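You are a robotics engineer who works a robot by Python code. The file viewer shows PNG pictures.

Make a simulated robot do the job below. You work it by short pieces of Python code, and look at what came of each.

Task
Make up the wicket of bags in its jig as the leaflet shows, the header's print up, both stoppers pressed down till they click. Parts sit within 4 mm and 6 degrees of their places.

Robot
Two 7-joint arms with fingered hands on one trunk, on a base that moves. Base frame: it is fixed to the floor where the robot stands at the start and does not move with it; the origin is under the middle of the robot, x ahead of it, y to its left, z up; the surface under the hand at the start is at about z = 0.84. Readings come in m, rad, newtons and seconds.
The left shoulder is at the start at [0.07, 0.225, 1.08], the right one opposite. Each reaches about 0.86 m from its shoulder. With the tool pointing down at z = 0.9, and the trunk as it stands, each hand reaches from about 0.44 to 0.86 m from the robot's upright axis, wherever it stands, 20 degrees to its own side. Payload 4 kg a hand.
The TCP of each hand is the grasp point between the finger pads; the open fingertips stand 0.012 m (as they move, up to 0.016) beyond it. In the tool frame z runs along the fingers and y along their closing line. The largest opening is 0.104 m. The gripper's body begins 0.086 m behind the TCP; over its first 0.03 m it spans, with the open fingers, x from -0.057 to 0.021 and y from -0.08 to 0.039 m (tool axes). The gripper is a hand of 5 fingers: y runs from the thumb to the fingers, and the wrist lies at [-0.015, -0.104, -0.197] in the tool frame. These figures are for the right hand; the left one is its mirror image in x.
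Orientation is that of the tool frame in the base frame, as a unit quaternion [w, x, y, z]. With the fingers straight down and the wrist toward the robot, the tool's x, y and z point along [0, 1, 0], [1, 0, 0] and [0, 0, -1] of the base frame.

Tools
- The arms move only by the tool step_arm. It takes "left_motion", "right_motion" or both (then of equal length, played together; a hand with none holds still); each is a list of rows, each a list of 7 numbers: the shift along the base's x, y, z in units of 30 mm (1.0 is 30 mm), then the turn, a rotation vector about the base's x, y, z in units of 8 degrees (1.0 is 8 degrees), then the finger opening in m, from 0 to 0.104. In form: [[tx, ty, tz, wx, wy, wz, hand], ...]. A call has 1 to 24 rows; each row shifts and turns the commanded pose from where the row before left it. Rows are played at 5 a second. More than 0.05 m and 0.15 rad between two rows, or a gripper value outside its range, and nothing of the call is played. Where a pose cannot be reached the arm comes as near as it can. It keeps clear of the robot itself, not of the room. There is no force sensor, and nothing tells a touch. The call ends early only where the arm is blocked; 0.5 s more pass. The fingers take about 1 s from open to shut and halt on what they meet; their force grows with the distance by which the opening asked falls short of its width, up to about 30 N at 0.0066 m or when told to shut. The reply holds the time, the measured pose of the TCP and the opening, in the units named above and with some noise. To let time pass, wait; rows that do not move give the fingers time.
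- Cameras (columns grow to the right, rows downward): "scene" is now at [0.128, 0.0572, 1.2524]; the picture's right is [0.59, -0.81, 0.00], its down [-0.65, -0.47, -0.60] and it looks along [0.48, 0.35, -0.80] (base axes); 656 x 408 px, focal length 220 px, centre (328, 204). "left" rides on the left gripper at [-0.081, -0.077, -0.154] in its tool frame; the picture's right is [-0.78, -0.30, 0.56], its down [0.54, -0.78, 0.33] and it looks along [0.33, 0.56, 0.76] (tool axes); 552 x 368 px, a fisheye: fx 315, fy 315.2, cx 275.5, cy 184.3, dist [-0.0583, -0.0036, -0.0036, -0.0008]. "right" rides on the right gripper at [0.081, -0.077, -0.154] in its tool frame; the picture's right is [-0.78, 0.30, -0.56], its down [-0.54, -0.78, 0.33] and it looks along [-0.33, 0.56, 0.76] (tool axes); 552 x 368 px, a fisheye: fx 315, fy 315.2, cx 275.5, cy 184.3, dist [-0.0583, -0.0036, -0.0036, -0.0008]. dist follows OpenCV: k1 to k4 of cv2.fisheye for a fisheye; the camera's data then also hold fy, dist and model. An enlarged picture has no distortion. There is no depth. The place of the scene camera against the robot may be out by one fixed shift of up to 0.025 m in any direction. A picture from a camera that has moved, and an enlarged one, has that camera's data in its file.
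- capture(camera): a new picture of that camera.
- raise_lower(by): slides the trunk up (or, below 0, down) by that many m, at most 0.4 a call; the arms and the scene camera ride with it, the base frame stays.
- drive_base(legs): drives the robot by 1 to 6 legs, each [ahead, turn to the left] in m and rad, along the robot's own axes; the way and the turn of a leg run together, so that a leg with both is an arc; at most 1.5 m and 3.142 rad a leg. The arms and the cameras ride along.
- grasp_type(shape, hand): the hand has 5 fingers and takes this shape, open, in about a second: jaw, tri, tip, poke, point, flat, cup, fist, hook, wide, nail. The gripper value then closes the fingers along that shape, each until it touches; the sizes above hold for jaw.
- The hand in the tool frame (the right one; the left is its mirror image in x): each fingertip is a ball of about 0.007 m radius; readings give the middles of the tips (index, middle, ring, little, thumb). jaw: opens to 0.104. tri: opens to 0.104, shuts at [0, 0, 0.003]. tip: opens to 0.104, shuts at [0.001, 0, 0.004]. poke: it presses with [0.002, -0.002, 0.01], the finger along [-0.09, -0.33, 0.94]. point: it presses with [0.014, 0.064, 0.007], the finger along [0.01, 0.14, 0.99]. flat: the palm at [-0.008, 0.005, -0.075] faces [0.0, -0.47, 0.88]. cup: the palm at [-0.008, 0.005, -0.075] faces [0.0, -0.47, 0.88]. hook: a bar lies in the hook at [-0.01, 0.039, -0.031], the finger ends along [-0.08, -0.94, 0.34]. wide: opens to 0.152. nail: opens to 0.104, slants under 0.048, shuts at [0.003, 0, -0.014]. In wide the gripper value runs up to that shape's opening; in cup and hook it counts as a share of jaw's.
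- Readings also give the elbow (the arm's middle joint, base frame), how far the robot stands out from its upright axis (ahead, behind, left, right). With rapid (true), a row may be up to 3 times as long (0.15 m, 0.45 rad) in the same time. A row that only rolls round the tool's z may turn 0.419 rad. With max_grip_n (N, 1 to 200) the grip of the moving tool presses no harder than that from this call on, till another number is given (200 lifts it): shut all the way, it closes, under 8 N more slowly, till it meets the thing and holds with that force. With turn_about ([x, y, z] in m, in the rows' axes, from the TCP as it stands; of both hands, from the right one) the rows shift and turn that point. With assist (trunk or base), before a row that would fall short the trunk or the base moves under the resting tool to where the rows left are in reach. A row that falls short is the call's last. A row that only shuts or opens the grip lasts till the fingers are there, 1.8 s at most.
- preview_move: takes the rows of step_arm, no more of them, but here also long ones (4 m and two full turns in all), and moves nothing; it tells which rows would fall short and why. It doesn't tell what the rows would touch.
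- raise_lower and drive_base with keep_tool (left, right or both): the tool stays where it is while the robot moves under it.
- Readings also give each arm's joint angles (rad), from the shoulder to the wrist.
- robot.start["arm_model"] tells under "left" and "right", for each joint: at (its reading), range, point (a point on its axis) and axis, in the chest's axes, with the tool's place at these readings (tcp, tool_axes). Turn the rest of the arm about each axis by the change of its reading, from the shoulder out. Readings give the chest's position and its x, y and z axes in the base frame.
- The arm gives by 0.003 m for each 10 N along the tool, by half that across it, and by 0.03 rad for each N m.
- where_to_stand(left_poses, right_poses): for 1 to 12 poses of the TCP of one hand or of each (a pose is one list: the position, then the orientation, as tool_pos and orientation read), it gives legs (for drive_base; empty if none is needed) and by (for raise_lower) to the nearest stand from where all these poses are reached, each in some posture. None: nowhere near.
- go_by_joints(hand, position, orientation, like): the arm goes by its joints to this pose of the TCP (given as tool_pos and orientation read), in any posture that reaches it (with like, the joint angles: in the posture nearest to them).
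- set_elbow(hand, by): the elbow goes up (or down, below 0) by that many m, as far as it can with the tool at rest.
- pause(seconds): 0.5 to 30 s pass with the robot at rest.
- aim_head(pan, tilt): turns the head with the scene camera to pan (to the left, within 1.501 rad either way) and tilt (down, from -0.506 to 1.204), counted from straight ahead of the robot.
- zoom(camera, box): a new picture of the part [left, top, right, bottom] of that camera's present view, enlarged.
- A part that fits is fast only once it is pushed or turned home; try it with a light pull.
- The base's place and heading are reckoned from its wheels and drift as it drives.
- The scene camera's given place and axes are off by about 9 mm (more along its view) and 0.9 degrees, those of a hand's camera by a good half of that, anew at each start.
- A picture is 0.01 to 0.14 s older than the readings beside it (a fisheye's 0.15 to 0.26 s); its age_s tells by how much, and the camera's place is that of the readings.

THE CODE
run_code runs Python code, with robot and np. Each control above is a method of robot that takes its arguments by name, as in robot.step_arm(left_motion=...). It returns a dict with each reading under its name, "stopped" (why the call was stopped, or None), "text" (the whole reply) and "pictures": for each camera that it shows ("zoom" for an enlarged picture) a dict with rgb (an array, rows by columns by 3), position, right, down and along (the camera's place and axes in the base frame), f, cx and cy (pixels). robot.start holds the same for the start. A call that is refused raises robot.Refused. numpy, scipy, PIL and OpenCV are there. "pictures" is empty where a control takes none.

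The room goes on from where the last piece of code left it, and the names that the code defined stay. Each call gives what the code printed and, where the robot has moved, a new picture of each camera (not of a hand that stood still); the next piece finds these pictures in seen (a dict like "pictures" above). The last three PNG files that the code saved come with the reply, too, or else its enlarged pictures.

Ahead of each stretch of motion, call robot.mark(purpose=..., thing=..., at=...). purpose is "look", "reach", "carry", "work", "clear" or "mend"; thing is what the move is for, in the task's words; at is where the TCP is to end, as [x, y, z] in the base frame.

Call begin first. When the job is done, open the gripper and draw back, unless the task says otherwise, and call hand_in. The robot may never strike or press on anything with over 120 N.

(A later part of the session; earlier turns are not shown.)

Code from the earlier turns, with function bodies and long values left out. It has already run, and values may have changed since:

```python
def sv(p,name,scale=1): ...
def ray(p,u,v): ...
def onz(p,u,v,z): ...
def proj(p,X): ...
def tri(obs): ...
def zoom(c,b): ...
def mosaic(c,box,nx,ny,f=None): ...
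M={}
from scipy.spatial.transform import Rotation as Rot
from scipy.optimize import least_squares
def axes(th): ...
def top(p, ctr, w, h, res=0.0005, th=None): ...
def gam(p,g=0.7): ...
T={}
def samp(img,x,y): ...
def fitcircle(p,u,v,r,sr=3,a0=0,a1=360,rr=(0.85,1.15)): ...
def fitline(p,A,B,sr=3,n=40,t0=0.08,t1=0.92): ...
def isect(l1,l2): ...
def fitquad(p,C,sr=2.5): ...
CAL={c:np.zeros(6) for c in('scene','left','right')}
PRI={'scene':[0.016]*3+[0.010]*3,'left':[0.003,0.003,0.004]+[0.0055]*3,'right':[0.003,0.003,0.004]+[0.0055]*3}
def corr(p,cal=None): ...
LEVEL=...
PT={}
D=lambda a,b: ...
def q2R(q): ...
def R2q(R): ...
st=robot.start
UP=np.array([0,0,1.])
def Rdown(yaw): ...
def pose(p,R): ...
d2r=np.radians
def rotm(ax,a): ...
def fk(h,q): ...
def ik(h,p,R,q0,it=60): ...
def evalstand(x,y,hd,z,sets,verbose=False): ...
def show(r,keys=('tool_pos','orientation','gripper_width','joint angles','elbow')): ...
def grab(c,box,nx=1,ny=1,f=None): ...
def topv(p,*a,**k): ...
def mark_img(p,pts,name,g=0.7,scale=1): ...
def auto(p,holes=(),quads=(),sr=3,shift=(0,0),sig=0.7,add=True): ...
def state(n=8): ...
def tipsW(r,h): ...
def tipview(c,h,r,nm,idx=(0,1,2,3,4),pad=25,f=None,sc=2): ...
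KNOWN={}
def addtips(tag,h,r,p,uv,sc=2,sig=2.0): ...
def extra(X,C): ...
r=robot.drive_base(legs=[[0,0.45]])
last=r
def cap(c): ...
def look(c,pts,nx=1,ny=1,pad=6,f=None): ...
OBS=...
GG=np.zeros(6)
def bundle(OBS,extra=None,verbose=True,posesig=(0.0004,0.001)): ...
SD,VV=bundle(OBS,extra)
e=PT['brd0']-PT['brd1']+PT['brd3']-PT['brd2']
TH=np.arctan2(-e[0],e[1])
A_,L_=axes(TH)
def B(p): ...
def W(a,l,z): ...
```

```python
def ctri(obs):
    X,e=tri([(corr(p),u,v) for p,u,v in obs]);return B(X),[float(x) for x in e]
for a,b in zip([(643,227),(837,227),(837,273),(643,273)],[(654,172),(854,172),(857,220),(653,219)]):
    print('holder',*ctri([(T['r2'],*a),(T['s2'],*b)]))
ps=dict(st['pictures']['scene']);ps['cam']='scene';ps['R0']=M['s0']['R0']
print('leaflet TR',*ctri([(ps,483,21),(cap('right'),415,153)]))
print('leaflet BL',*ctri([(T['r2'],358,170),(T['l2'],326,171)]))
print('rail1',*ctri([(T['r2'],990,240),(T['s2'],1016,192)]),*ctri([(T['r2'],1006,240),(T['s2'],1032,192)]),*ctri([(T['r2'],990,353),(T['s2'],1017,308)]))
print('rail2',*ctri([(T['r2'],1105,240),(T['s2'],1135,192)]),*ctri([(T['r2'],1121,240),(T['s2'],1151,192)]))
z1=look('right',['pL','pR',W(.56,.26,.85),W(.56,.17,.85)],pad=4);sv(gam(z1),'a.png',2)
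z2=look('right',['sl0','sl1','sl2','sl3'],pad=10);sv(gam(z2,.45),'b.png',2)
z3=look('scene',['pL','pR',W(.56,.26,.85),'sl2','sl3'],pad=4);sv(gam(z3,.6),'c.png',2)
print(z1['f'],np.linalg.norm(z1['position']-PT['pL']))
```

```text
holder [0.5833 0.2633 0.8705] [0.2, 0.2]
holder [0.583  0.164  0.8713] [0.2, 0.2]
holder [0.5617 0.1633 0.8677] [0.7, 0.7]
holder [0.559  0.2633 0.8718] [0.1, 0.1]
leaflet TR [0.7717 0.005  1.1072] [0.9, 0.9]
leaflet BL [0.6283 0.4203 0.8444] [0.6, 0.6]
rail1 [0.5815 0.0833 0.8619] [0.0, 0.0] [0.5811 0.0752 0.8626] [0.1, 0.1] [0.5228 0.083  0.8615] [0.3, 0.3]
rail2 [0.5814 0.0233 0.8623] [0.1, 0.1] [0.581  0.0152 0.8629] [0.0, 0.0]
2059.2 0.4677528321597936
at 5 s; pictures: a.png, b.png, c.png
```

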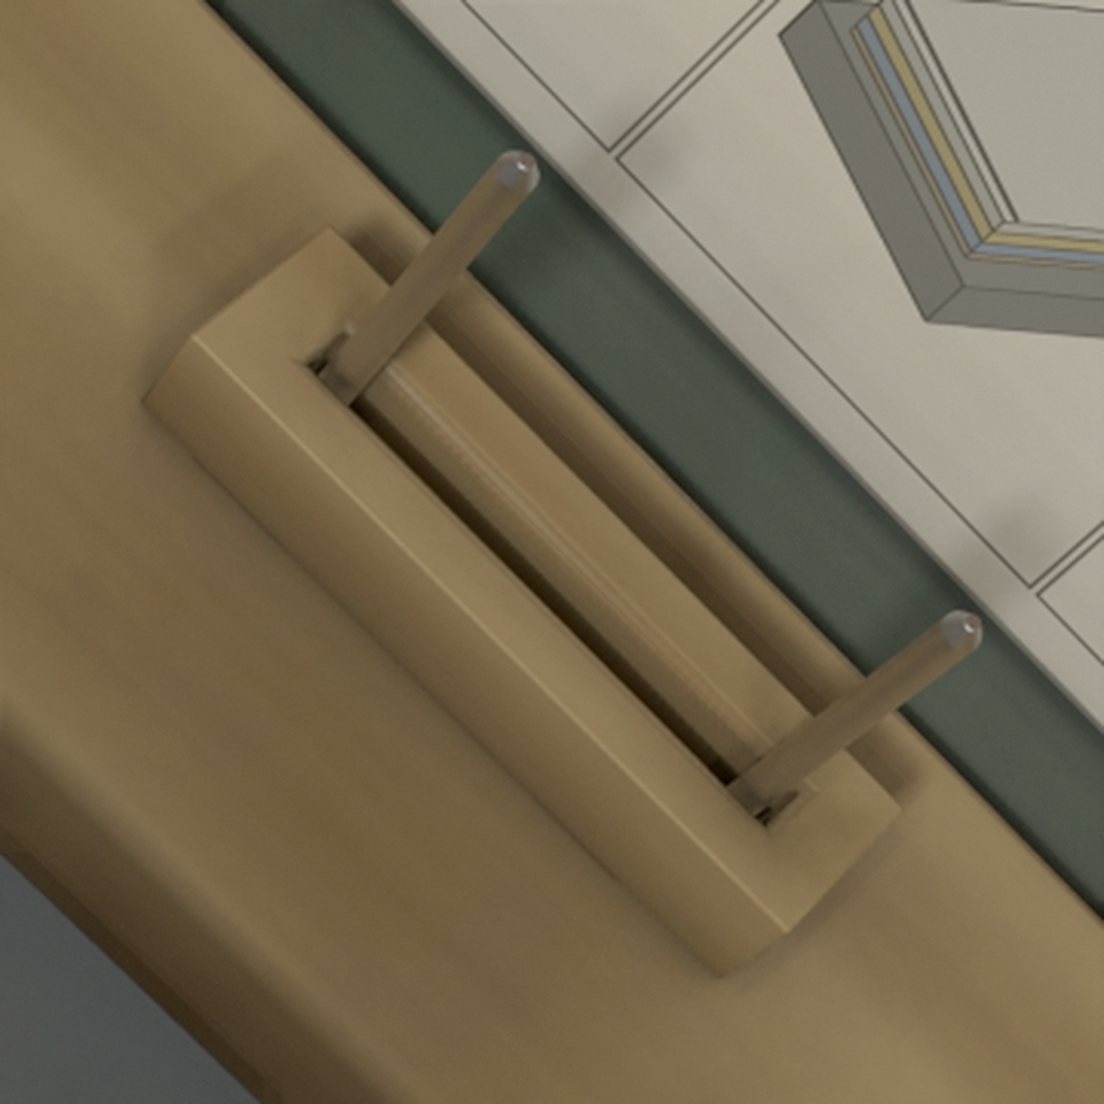

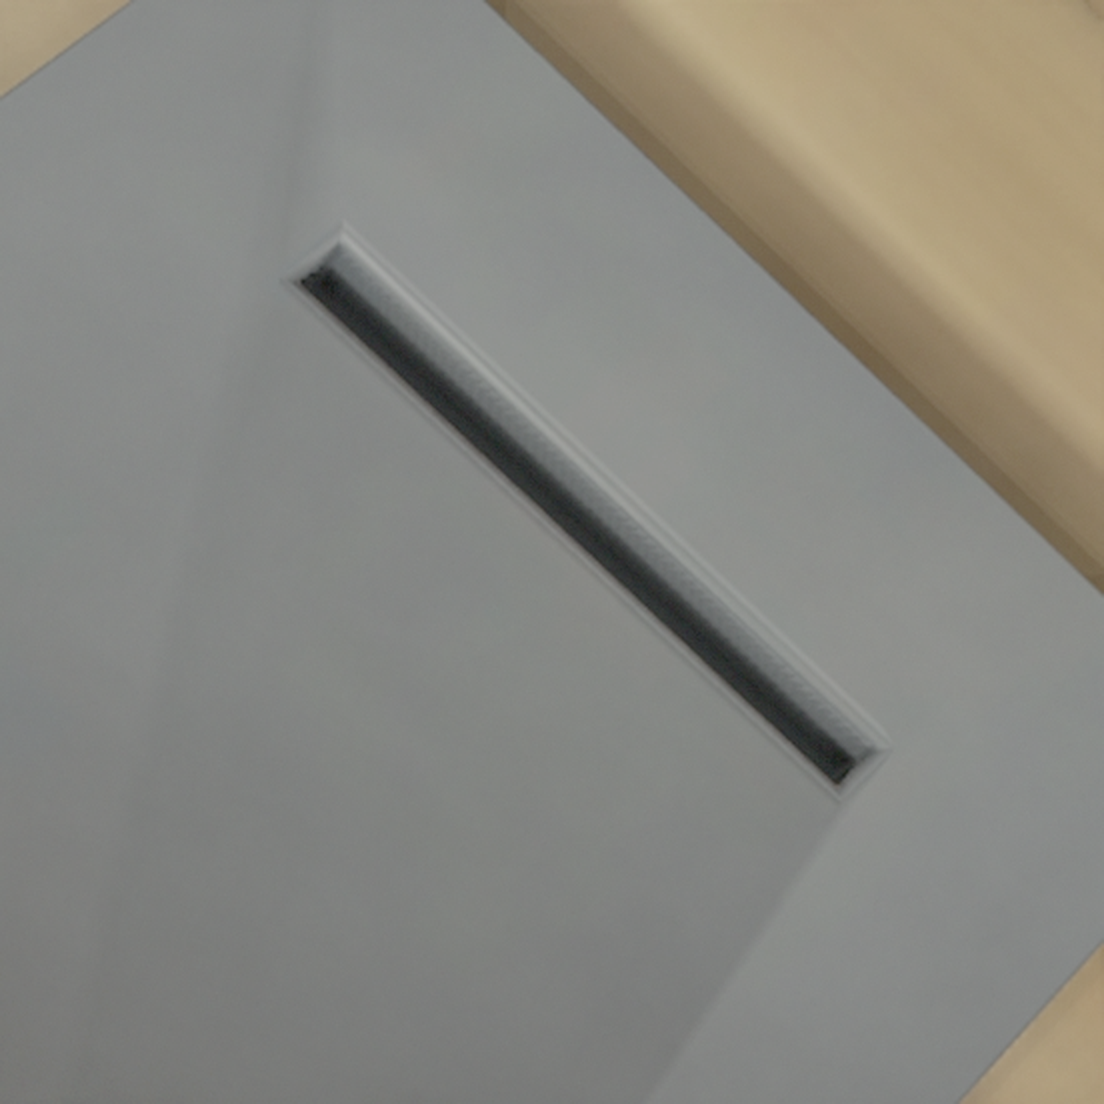

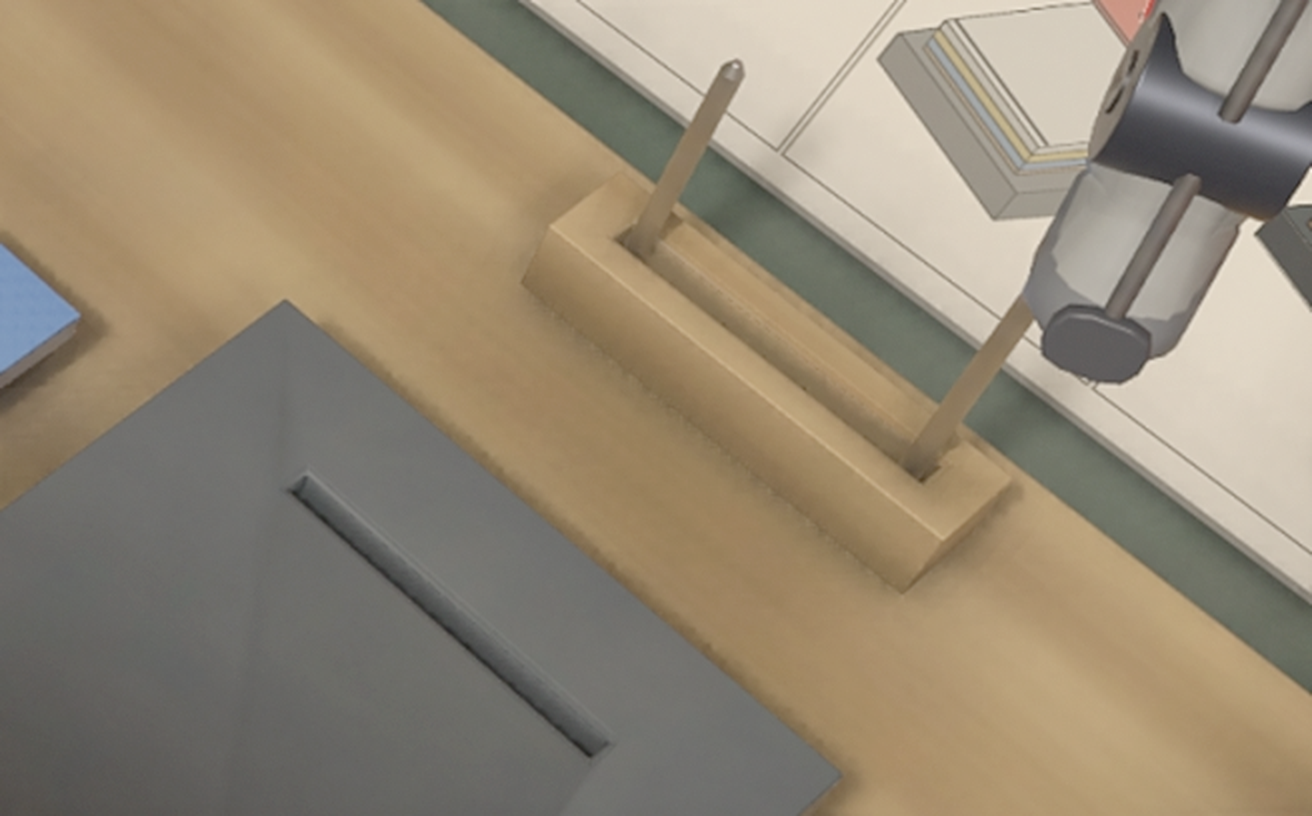

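```python
from scipy.spatial.transform import Slerp
CMD={h:[np.array(last[h+'_tool_pos']),q2R(last[h+'_orientation']),0.104] for h in('left','right')}
def plan(h,wps,blend=0.04):
    # wps: (pos,R,grip,speed m/row); corners rounded, eased at both ends
    P=[CMD[h][0]];Rs=[CMD[h][1]];G=[CMD[h][2]];V=[None]
    for w in wps:
        P.append(np.array(w[0],float) if w[0] is not None else P[-1]);Rs.append(w[1] if w[1] is not None else Rs[-1]);G.append(w[2] if w[2] is not None else G[-1]);V.append(w[3] if len(w)>3 else 0.04)
    n=len(P)-1;P=np.array(P);u=np.linspace(0,n,200*n+1);Ln=np.linalg.norm(np.diff(P,axis=0),axis=1)
    X=np.array([np.interp(u,range(n+1),P[:,k]) for k in range(3)]).T
    for i in range(1,n):
        if min(Ln[i-1],Ln[i])<1e-4: continue
        b=min(blend,0.45*Ln[i-1],0.45*Ln[i]);f0,f1=b/Ln[i-1],b/Ln[i];m=(u>=i-f0)&(u<=i+f1)
        t=np.where(u[m]<i,0.5*(u[m]-i+f0)/f0,0.5+0.5*(u[m]-i)/f1)[:,None]
        a=P[i]+f0*(P[i-1]-P[i]);c=P[i]+f1*(P[i+1]-P[i]);X[m]=(1-t)**2*a+2*t*(1-t)*P[i]+t**2*c
    RS=Slerp(range(n+1),Rot.from_matrix(Rs));Ru=RS(u);g=np.interp(u,range(n+1),G)
    ds=np.linalg.norm(np.diff(X,axis=0),axis=1);da=(Ru[1:]*Ru[:-1].inv()).magnitude()
    seg=np.minimum(u[:-1].astype(int),n-1);vm=np.array(V[1:])[seg]
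    d=np.maximum(np.maximum(ds,da*0.3),1e-7);vm=np.minimum(vm,0.042)
    v=np.r_[0.002,np.minimum(vm[1:],vm[:-1]),0.002];acc=0.014
    for i in range(1,len(v)): v[i]=min(v[i],np.sqrt(v[i-1]**2+2*acc*d[i-1]))
    for i in range(len(v)-2,-1,-1): v[i]=min(v[i],np.sqrt(v[i+1]**2+2*acc*d[i]))
    tt=np.r_[0,np.cumsum(2*d/(v[1:]+v[:-1]))]
    return dict(u=u,t=tt,X=X,RS=RS,g=g,T=tt[-1])
def rows_of(h,pl,N):
    us=np.interp(np.linspace(0,pl['T'],N+1),pl['t'],pl['u']);us[-1]=pl['u'][-1]
    X=np.array([np.interp(us,pl['u'],pl['X'][:,k]) for k in range(3)]).T;R=pl['RS'](us);g=np.interp(us,pl['u'],pl['g'])
    rows=np.column_stack([np.diff(X,axis=0)/0.03,(R[1:]*R[:-1].inv()).as_rotvec()/d2r(8),g[1:]])
    return rows.tolist(),[X[-1],R[-1].as_matrix(),float(g[-1])]
def tshow(r,h):
    R=q2R(r[h+'_orientation']);p=np.array(r[h+'_tool_pos'])
    print(h,'TCP',B(p),'err mm',np.round(1000*B(p-CMD[h][0]),1),'rot err deg',np.round(np.degrees(B(Rot.from_matrix(R@CMD[h][1].T).as_rotvec())),2),'open',r[h+'_gripper_width'],'q',r[h+'_joint angles'])
def go(right=None,left=None,preview=False,blend=0.04,**kw):
    global last
    pls={h:plan(h,w,blend) for h,w in(('right',right),('left',left)) if w}
    N=max(1,int(np.ceil(max(p['T'] for p in pls.values()))))
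    rs={h:rows_of(h,p,N) for h,p in pls.items()}
    if preview:
        if N>24: rs={h:rows_of(h,p,24) for h,p in pls.items()}
        t=robot.preview_move(**{h+'_motion':v[0] for h,v in rs.items()})['text'];print(N,'rows:',t);return t
    nch=int(np.ceil(N/24));cuts=np.linspace(0,N,nch+1).astype(int)
    for a,b in zip(cuts[:-1],cuts[1:]):
        r=robot.step_arm(**{h+'_motion':v[0][a:b] for h,v in rs.items()},**kw);last=r
        if r['stopped']:
            print('STOPPED',r['stopped'],r['text'])
            for h in rs: CMD[h]=[np.array(r[h+'_tool_pos']),q2R(r[h+'_orientation']),rs[h][1][2]]
            raise RuntimeError('stopped')
    for h in rs: CMD[h]=rs[h][1]
    print(N,'rows, t',r['clock'],'chest',r['chest position'])
    for h in rs: tshow(r,h)
    return r
def grip(h,g,n=1,**kw):
    global last
    r=robot.step_arm(**{h+'_motion':[[0,0,0,0,0,0,g]]*n},**kw);CMD[h][2]=g;last=r
    print('stopped',r['stopped']);tshow(r,h);print('  tips',r[h+'_fingertips']);return r
def shape(h,s):
    global last
    r=robot.grasp_type(shape=s,hand=h);last=r;CMD[h][2]=0.152 if s=='wide' else 0.104
    tshow(r,h);print('  tips',r[h+'_fingertips']);return r
RR_=Rdown(TH+d2r(90));RL_=Rdown(TH-d2r(90))
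go(right=[(W(.566,.2144,.99),RR_,0.095),(W(.57,.2144,.912),RR_,0.095)],preview=True)
robot.mark(purpose='reach',thing='wicket',at=W(.57,.2144,.912).tolist())
shape('right','tip')
```

```text
15 rows: every row is in reach
right fingertips at the last pose, as now bent (base frame): [[0.501, 0.373, 0.908], [0.518, 0.377, 0.907], [0.535, 0.381, 0.911], [0.55, 0.381, 0.93], [0.529, 0.259, 0.909]]
right TCP [0.4124 0.1558 1.1669] err mm [-2.7  1.8 -0.4] rot err deg [ 0.   0.  -0.1] open 0.1035 q [1.676, 0.215, -1.382, 2.023, 1.11, -1.841, 1.693]
  tips [[-0.0005, 0.0578, 0.0033], [-0.0087, -0.0037, -0.0428], [-0.0251, -0.009, -0.0498], [-0.0369, -0.0076, -0.0554], [0.0, -0.0593, 0.0019]]
at 6 s; pictures: scene
```

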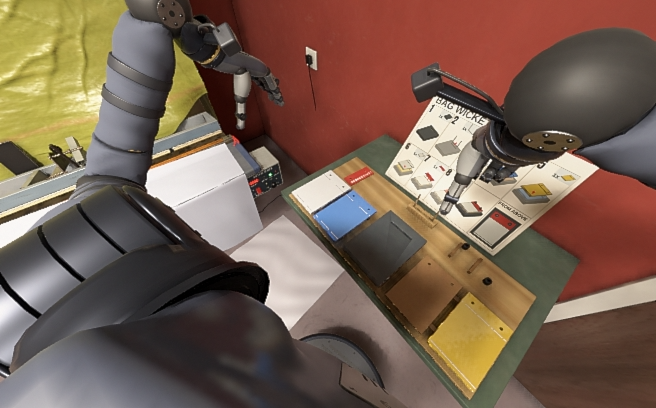

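```python
show(last)
for h in CMD: CMD[h][:2]=[np.array(last[h+'_tool_pos']),q2R(last[h+'_orientation'])]
r=go(right=[(W(.5712,.2144,.975),RR_,0.094),(W(.5712,.2144,.914),RR_,0.094,0.02)])
print([B(x) for x in tipsW(r,'right')])
```

```text
stopped None t 6.2 base [-0.0035, -0.0012, 0.454] chest [0.0003, 0.0002, 1.2778]
  left [0.1534, 0.5915, 1.1654] [0.0, 0.529, 0.848, -0.001] 0.1037 [0.026, 1.079, 0.696, 2.119, 1.237, -1.785, 0.208] [-0.1506, 0.5086, 1.1353]
  right [0.3763, 0.2296, 1.1669] [0.0, 0.529, 0.849, 0.0] 0.1035 [1.676, 0.215, -1.382, 2.023, 1.11, -1.841, 1.693] [0.4762, -0.0757, 1.316]
15 rows, t 9.8 chest [0.0004, 0.0004, 1.2757]
right TCP [0.5715 0.2129 0.9143] err mm [ 0.3 -1.5  0.3] rot err deg [-0.09  0.24  0.09] open 0.0909 q [1.218, 0.187, -1.471, 1.023, 1.623, -0.86, -0.62]
[array([0.5717, 0.2671, 0.9104]), array([0.5806, 0.2085, 0.9608]), array([0.5973, 0.2054, 0.9693]), array([0.6076, 0.2048, 0.9765]), array([0.5711, 0.1579, 0.912 ])]
at 10 s; pictures: scene, right
```

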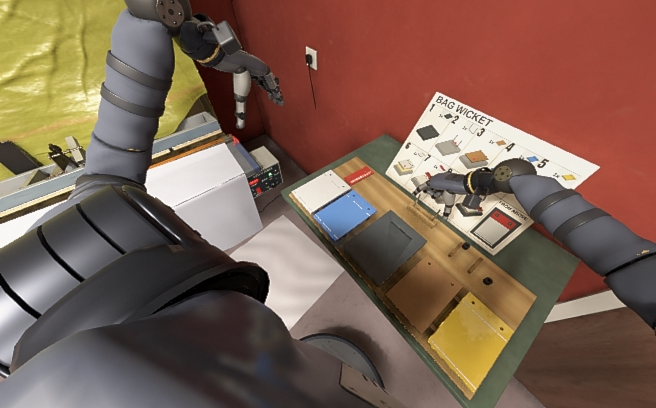

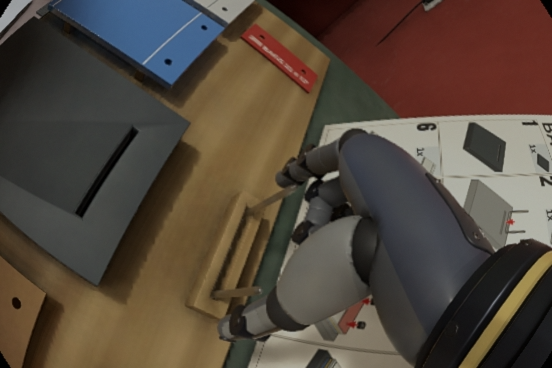

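```python
PAIRS={'right':[],'left':[]}
def logpair(r,h,p=None):
    p=p or cap(h);R=q2R(r[h+'_orientation']);PAIRS[h].append((R.T@(p['position']-np.array(r[h+'_tool_pos'])),np.array([p['right'],p['down'],p['along']])@R))
for h in PAIRS: logpair(st,h,st['pictures'][h]);logpair(last,h);print(h,[x[0] for x in PAIRS[h]])
print([cap('right')['position'] for i in range(3)])
M['r3']=look('right',['jig0','jig1','sl2','sl3','bL','bR','cL','h0','h2','pL','pR',W(.56,.16,.85)],3,3,f=900)
T['r3']=topv(M['r3'],W(.52,.27,.875),0.50,0.24,res=0.0004)
mark_img(T['r3'],{n:proj(corr(T['r3']),PT[n]) for n in PT if n[0]!='k'},'a.png')
z=look('right',['pL','pR']+[tipsW(last,'right')[i] for i in(0,4)],pad=25)
mark_img(z,{**{n:proj(corr(z),PT[n]) for n in('pL','pR')},**{f't{i}':proj(corr(z),tipsW(last,'right')[i]) for i in(0,4)}},'b.png',scale=2)
```

```text
right [array([ 0.0817, -0.0771, -0.1532]), array([ 0.0796, -0.0777, -0.1538])]
left [array([-0.0819, -0.0761, -0.1543]), array([-0.0829, -0.0769, -0.1551])]
[array([0.4589, 0.2244, 1.0686]), array([0.4589, 0.2244, 1.0686]), array([0.4589, 0.2244, 1.0686])]
at 10 s; pictures: a.png, b.png
```

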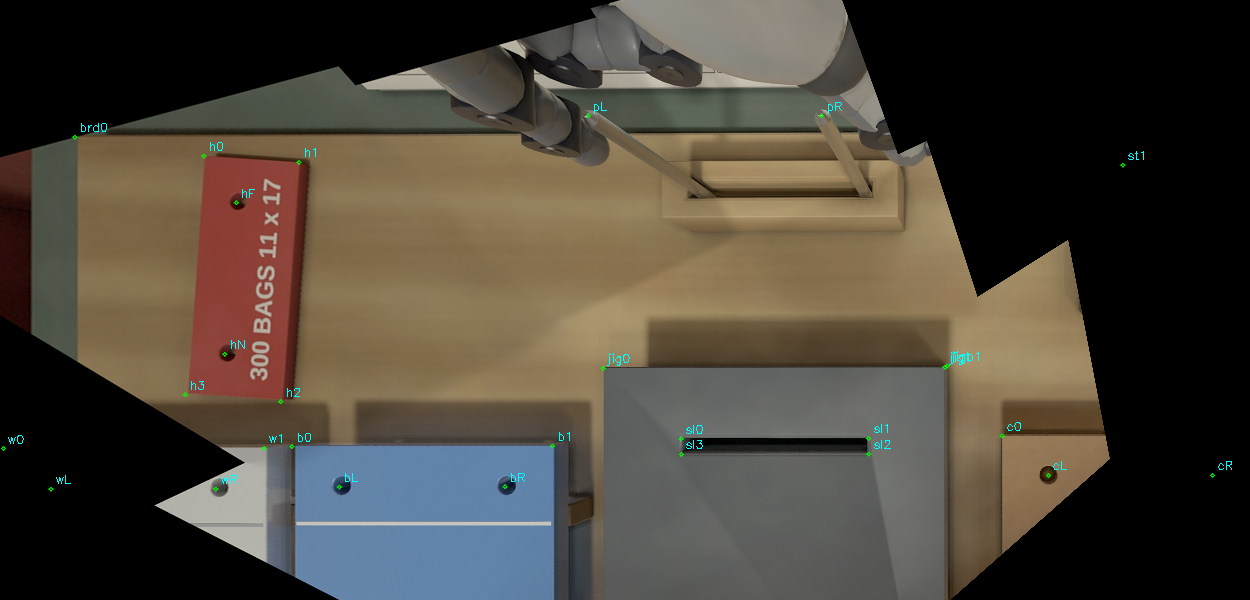

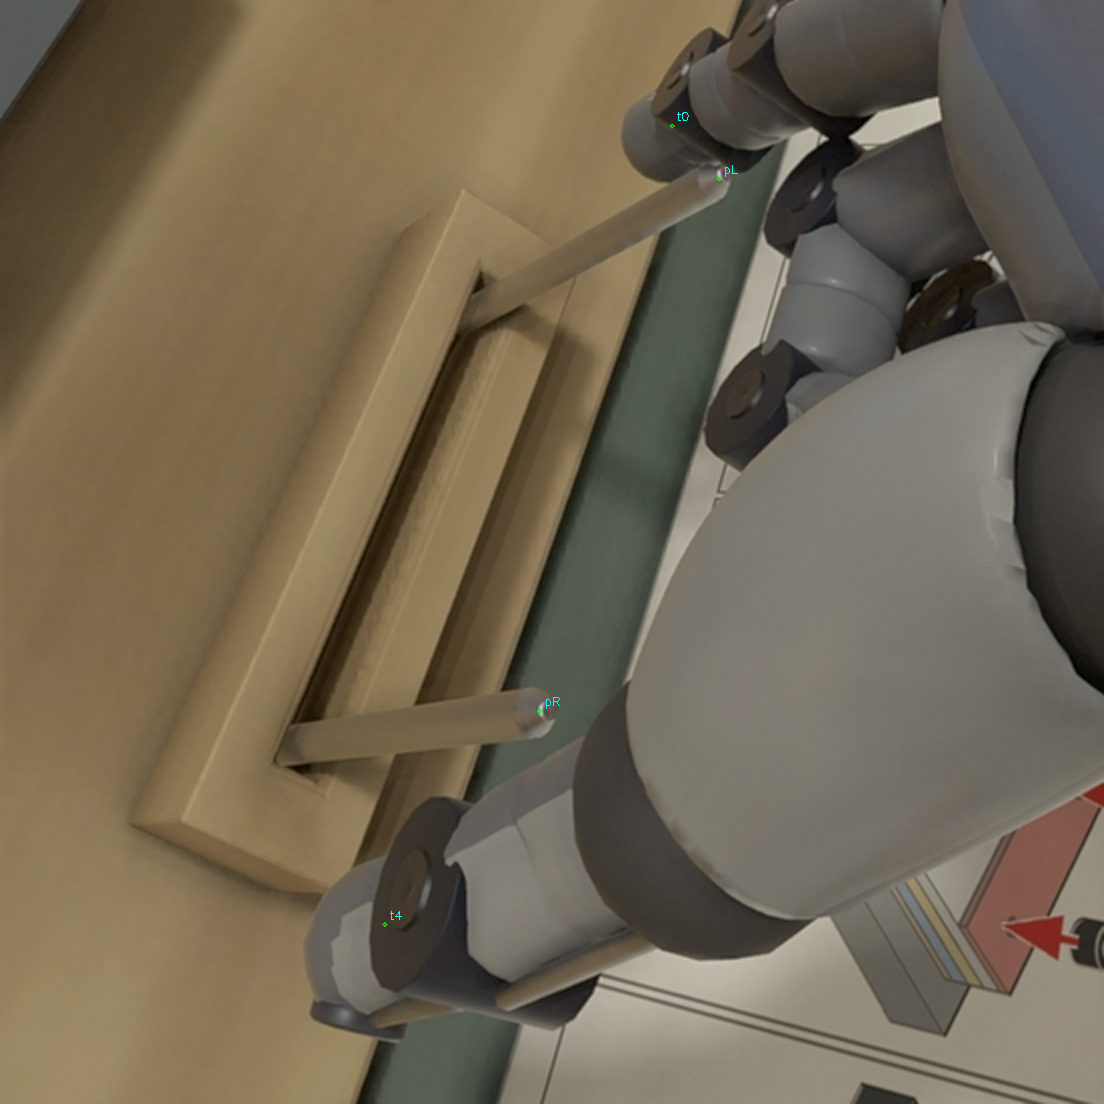

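```python
mir=np.diag([-1,1,1.]);mc=np.diag([-1,1,1.])
Rs=[x[1] for x in PAIRS['right']]+[mc@x[1]@mir for x in PAIRS['left']]
Rct=Rot.from_matrix(Rs).mean().as_matrix();print(Rct,[np.degrees(Rot.from_matrix(x@Rct.T).magnitude()).round(3) for x in Rs])
RCT={'right':Rct,'left':mc@Rct@mir};OFF={'right':np.array([.081,-.077,-.154]),'left':np.array([-.081,-.077,-.154])}
def tool(h,p=None):
    p=p or cap(h);R=p['R0'].T@RCT[h];return p['position']-R@OFF[h],R
def tipsC(h,r=None,p=None):
    t,R=tool(h,p);return [t+R@np.array(f) for f in (r or last)[h+'_fingertips']]
t,R=tool('right');print(B(t),B(CMD['right'][0]),[B(x) for x in tipsC('right')][::4])
auto(T['r3'],holes=['wR','bL','bR','cL','hN','hF'],sr=3,shift=(1,0),sig=1.0)
OBS+=[('pL',z,718/2,175/2,1.5),('pR',z,545/2,710/2,1.5),('jig0',T['r3'],604,367,1.3)]
SD,VV=bundle(OBS,extra)
for n in('pL','pR','sl0','sl1','sl2','sl3','cL','bL'): print(n,B(PT[n]))
robot.mark(purpose='reach',thing='wicket',at=CMD['right'][0].tolist())
r=grip('right',0.0,max_grip_n=8)
print([B(x) for x in tipsC('right')][::4])
z=look('right',['pL','pR']+[tipsW(last,'right')[i] for i in(0,4)],pad=25)
mark_img(z,{**{n:proj(corr(z),PT[n]) for n in('pL','pR')},**{f't{i}':proj(corr(z),tipsC('right')[i]) for i in(0,4)}},'b.png',scale=2)
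```

```text
[[-0.7758  0.2963 -0.5571]
 [-0.5354 -0.7764  0.3326]
 [-0.334   0.5562  0.761 ]] [np.float64(0.14), np.float64(0.114), np.float64(0.077), np.float64(0.121)]
[0.5727 0.212  0.914 ] [0.5712 0.2144 0.914 ] [array([0.573 , 0.2662, 0.9101]), array([0.5723, 0.157 , 0.9117])]
rms 0.6323306140418447 G [-0.0001  0.0006 -0.0026 -0.0008 -0.0035  0.0002]
scene [-0.0183  0.0102  0.0066  0.0001  0.0076 -0.0042] sd [0.0013 0.0009 0.0007 0.0011 0.0016 0.0014]
left [-0.0002 -0.0026 -0.0014 -0.0005 -0.0001  0.0066] sd [0.0006 0.0006 0.0007 0.0018 0.0017 0.0014]
right [ 0.005  -0.0014 -0.0025  0.0021  0.0058  0.0008] sd [0.0005 0.0006 0.0006 0.0016 0.0014 0.0015]
  bad y2 scene [ 0.2 -4.2]
  bad y3 scene [ 1.8 -4.1]
pL [0.5716 0.2496 0.9295]
pR [0.5716 0.1796 0.9295]
sl0 [0.4675 0.2525 0.8763]
sl1 [0.4676 0.1759 0.8763]
sl2 [0.4613 0.1759 0.8763]
sl3 [0.4612 0.2524 0.8762]
cL [0.4503 0.1008 0.8664]
bL [0.4467 0.3998 0.8707]
stopped None
right TCP [0.5721 0.214  0.9153] err mm [ 0.9 -0.4  1.3] rot err deg [0.01 0.11 0.09] open 0.0694 q [1.22, 0.187, -1.471, 1.025, 1.623, -0.859, -0.618]
  tips [[0.0001, 0.0422, 0.004], [-0.0084, -0.0037, -0.0512], [-0.0245, -0.0079, -0.0596], [-0.0365, -0.0084, -0.066], [-0.0001, -0.0425, 0.0039]]
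[array([0.5727, 0.2548, 0.9105]), array([0.5729, 0.1701, 0.9106])]
at 11 s; pictures: scene, right, b.png
```

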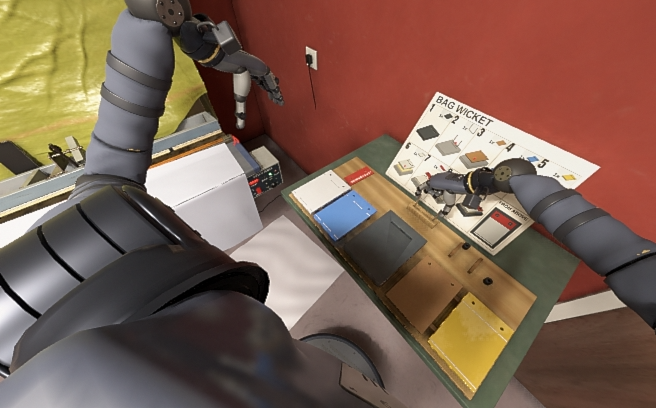

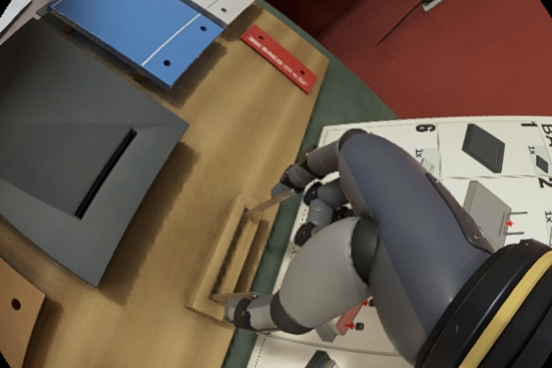

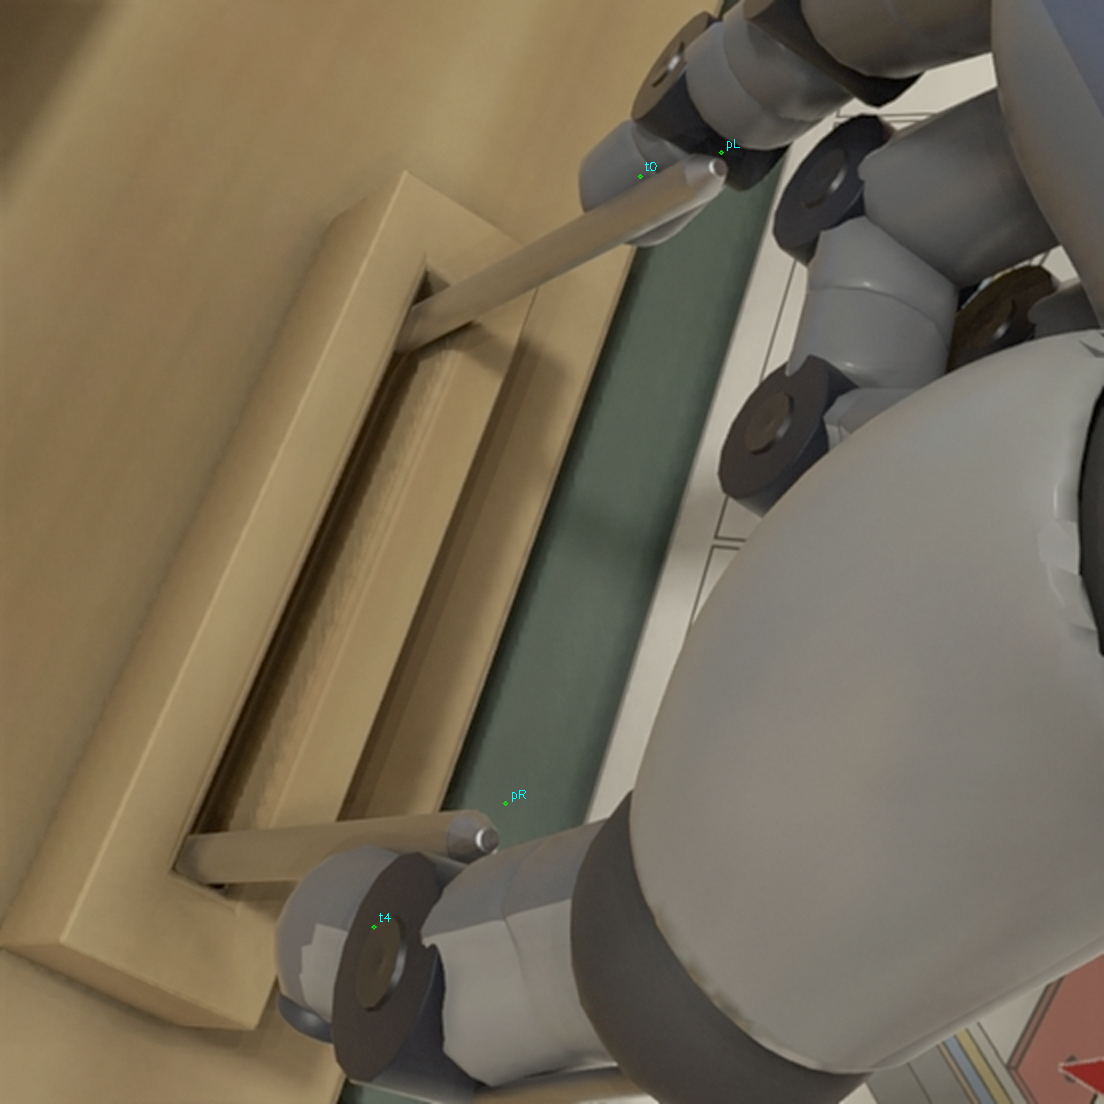

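```python
robot.mark(purpose='carry',thing='wicket',at=W(.4644,.2158,.928).tolist())
c=B(CMD['right'][0])
r=go(right=[(W(c[0],c[1],.962),None,None,0.012),(W(.4644,.2158,.962),None,None,0.03),(W(.4644,.2158,.948),None,None,0.01)],blend=0.012)
t,R=tool('right');print(B(t),[B(x) for x in tipsC('right')][::4])
z=look('right',['sl0','sl1','sl2','sl3',t+W(0,.045,.02),t+W(0,-.045,.02)],pad=25)
mark_img(z,{**{n:proj(corr(z),PT[n]) for n in('sl0','sl1','sl2','sl3')}},'b.png',scale=2)
zs=look('scene',['sl0','sl1','sl2','sl3',t+W(0,.045,.02),t+W(0,-.045,.02)],pad=6)
mark_img(zs,{**{n:proj(corr(zs),PT[n]) for n in('sl0','sl1','sl2','sl3')}},'c.png',scale=2)
```

```text
10 rows, t 13.8 chest [0.0004, 0.0003, 1.2783]
right TCP [0.4647 0.2153 0.9491] err mm [ 0.3 -0.5  1.1] rot err deg [-0.1   0.12  0.09] open 0.069 q [1.285, 0.309, -1.593, 1.538, 1.351, -0.81, -0.077]
[0.4656 0.2146 0.9482] [array([0.4652, 0.2553, 0.9439]), array([0.4657, 0.1721, 0.9444])]
at 14 s; pictures: scene, right, b.png, c.png
```

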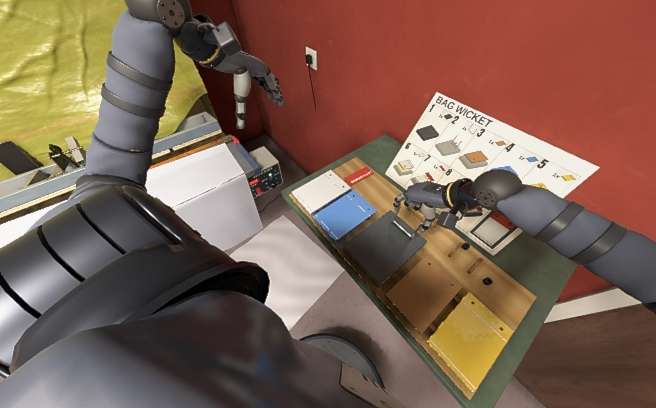

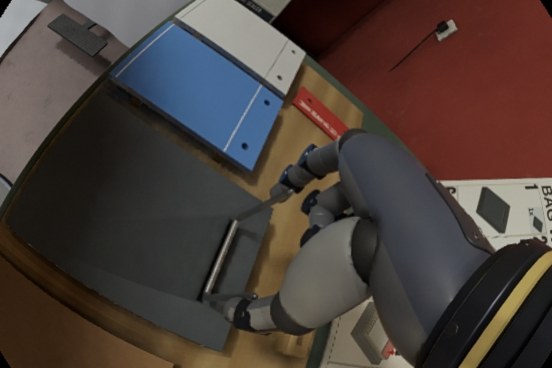

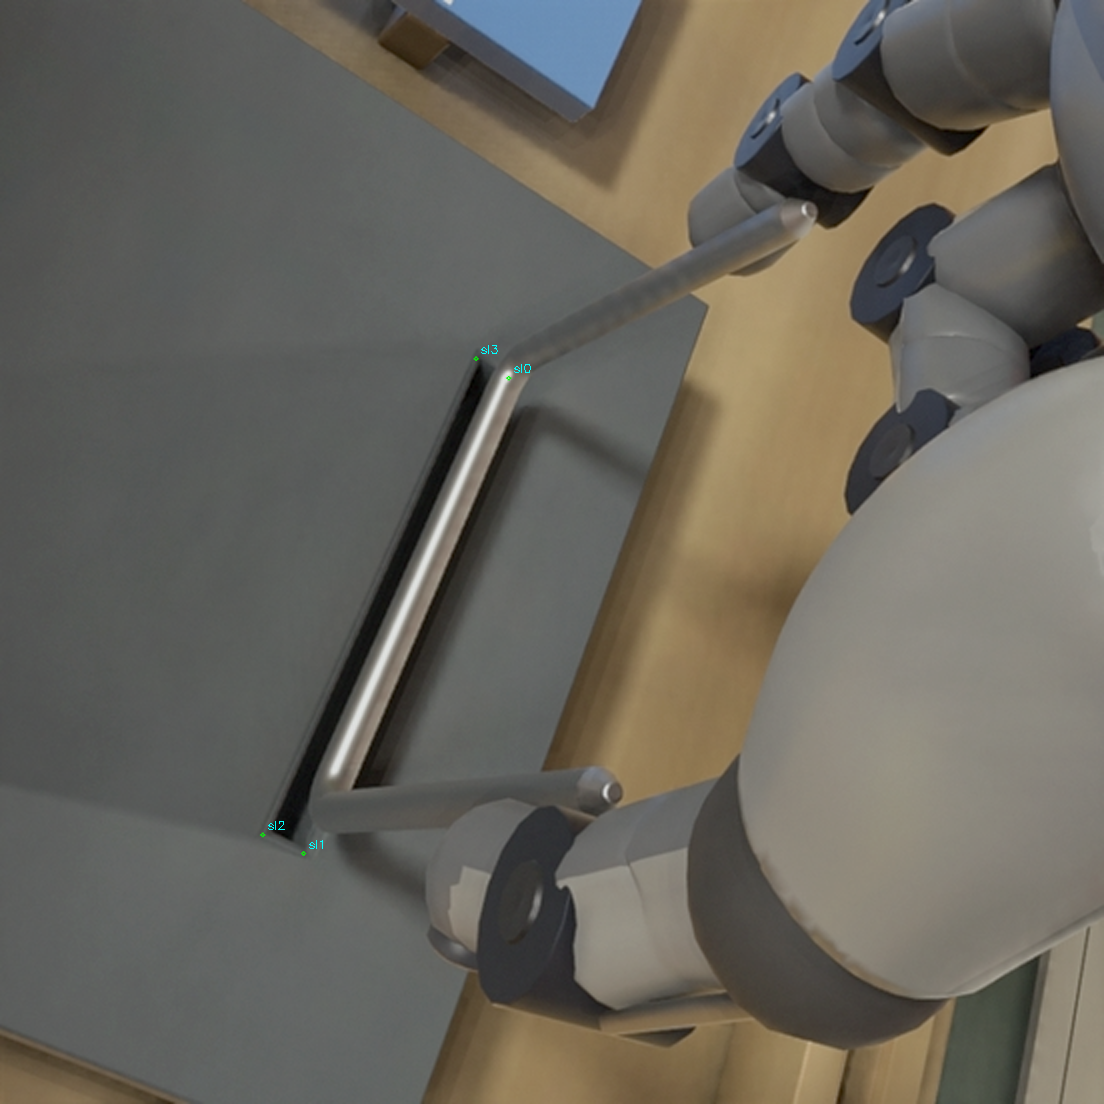

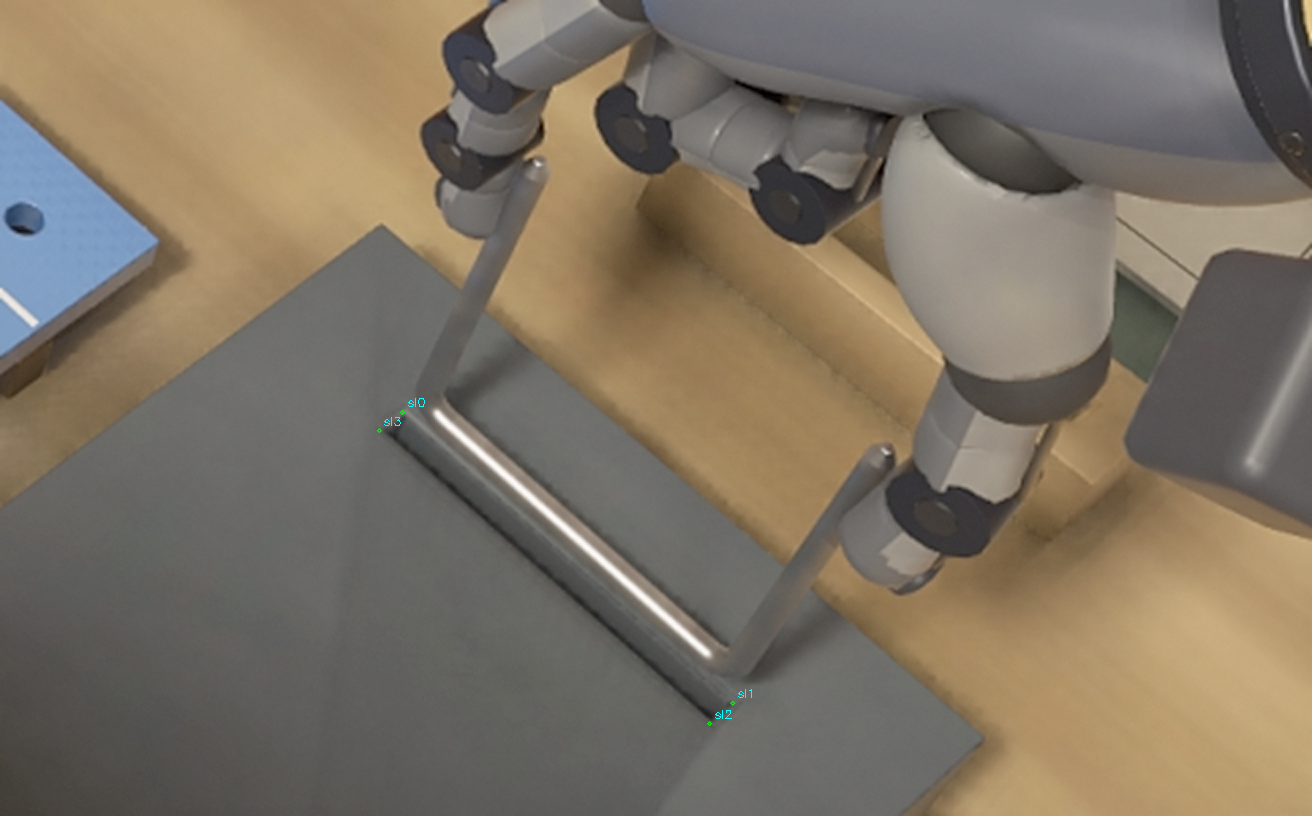

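```python
h2=lambda u,v,s=2:((u+.5)/s-.5,(v+.5)/s-.5)
def fitrigid(model,obs,x0,prior=None):
    # model: name->local xyz (a,l,z axes); obs: (name,pic,u,v); x=(a,l,z,ra,rl,rz)
    Mb=np.array([A_,L_,UP]).T
    def pts(x): 
        R=Rot.from_rotvec(x[3:6]).as_matrix();return {n:Mb@(x[:3]+R@np.array(m(x) if callable(m) else m)) for n,m in model.items()}
    cp=[corr(o[1]) for o in obs]
    def res(x):
        P=pts(x);out=[]
        for o,c in zip(obs,cp):
            d=(P[o[0]]-c['position'])@c['along'];out+=list((proj(c,P[o[0]])-o[2:4])*d/c['f']/0.0004)
        if prior is not None: out+=list((x-np.array(x0))/np.array(prior))
        return np.array(out)
    s=least_squares(res,np.array(x0,float),x_scale=0.001);sd=np.sqrt(np.diag(np.linalg.inv(s.jac.T@s.jac)))
    print('pose',s.x[:3],'rot deg',np.degrees(s.x[3:6]).round(2),s.x[6:],'sd',(sd[:3]*1000).round(1),np.degrees(sd[3:6]).round(2),'res',np.round(s.fun[:2*len(obs)]*.4,1))
    return s.x,{n:B(v) for n,v in pts(s.x).items()}
wm=dict(tL=lambda x:(0,.035,x[6]),tR=lambda x:(0,-.035,x[6]),cL=(0,.035,0),cR=(0,-.035,0))
x,P=fitrigid(wm,[('tL',z,*h2(807,210)),('tR',z,*h2(612,792)),('cL',z,*h2(513,363)),('cR',z,*h2(331,812)),('tL',zs,*h2(538,162)),('tR',zs,*h2(886,452)),('cL',zs,*h2(429,402)),('cR',zs,*h2(733,662))],[.4644,.214,.887,0,0,0,.077]);print(P)
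print(B(sum(PT['sl'+str(i)] for i in range(4))/4))
```

```text
pose [0.4634 0.2132 0.8909] rot deg [ 0.66 -0.47  0.73] [0.0737] sd [0.6 0.3 1. ] [0.31 0.55 0.3 ] res [-0.4  0.1 -0.1  0.6  0.9 -0.  -0.7  1.2 -0.5 -0.2 -0.1 -0.8 -1.1 -1.   0.1  0.9]
{'tL': array([0.4624, 0.2473, 0.965 ]), 'tR': array([0.4633, 0.1773, 0.9642]), 'cL': array([0.463 , 0.2482, 0.8913]), 'cR': array([0.4639, 0.1782, 0.8905])}
[0.4644 0.2142 0.8763]
at 14 s; pictures: none, as the robot has not moved
```

```python
x2,P2=fitrigid(wm,[('tL',z,*h2(807,210)),('tR',z,*h2(612,792)),('cL',z,*h2(513,363)),('cR',z,*h2(331,812))],[.4644,.214,.890,0,0,0,.074],prior=[.003,.003,.002,.03,.03,.03,.002])
c=B(CMD['right'][0]);Rn=rotm(UP,d2r(-0.5))@CMD['right'][1]
r=go(right=[(W(c[0]+.0007,c[1]+.0008,.939),Rn,None,0.006),(W(c[0]+.0007,c[1]+.0008,.916),None,None,0.005)],blend=0.003)
t,R=tool('right');print(B(t),[B(x) for x in tipsC('right')][::4])
z=look('right',['sl0','sl1','sl2','sl3',t+W(0,.045,.02),t+W(0,-.045,.02)],pad=25)
mark_img(z,{**{n:proj(corr(z),PT[n]) for n in('sl0','sl1','sl2','sl3')}},'b.png',scale=2)
zs=look('scene',['sl0','sl1','sl2','sl3',t+W(0,.045,.02),t+W(0,-.045,.02)],pad=6)
mark_img(zs,{**{n:proj(corr(zs),PT[n]) for n in('sl0','sl1','sl2','sl3')}},'c.png',scale=2)
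```

```text
pose [0.4641 0.2145 0.8881] rot deg [ 0.74 -0.18  0.98] [0.0749] sd [0.5 0.5 1.3] [0.4  0.47 0.38] res [-0.4  0.   0.4 -0.1  0.5 -0.3 -0.5  0.3]
7 rows, t 15.5 chest [0.0002, 0.0002, 1.2784]
right TCP [0.4663 0.2164 0.9177] err mm [ 1.2 -0.2  1.7] rot err deg [0.02 0.23 0.13] open 0.0692 q [1.232, 0.291, -1.609, 1.491, 1.314, -0.77, -0.093]
[0.467  0.2152 0.9181] [array([0.467 , 0.2559, 0.9138]), array([0.4667, 0.1727, 0.9142])]
at 15 s; pictures: scene, right, b.png, c.png
```

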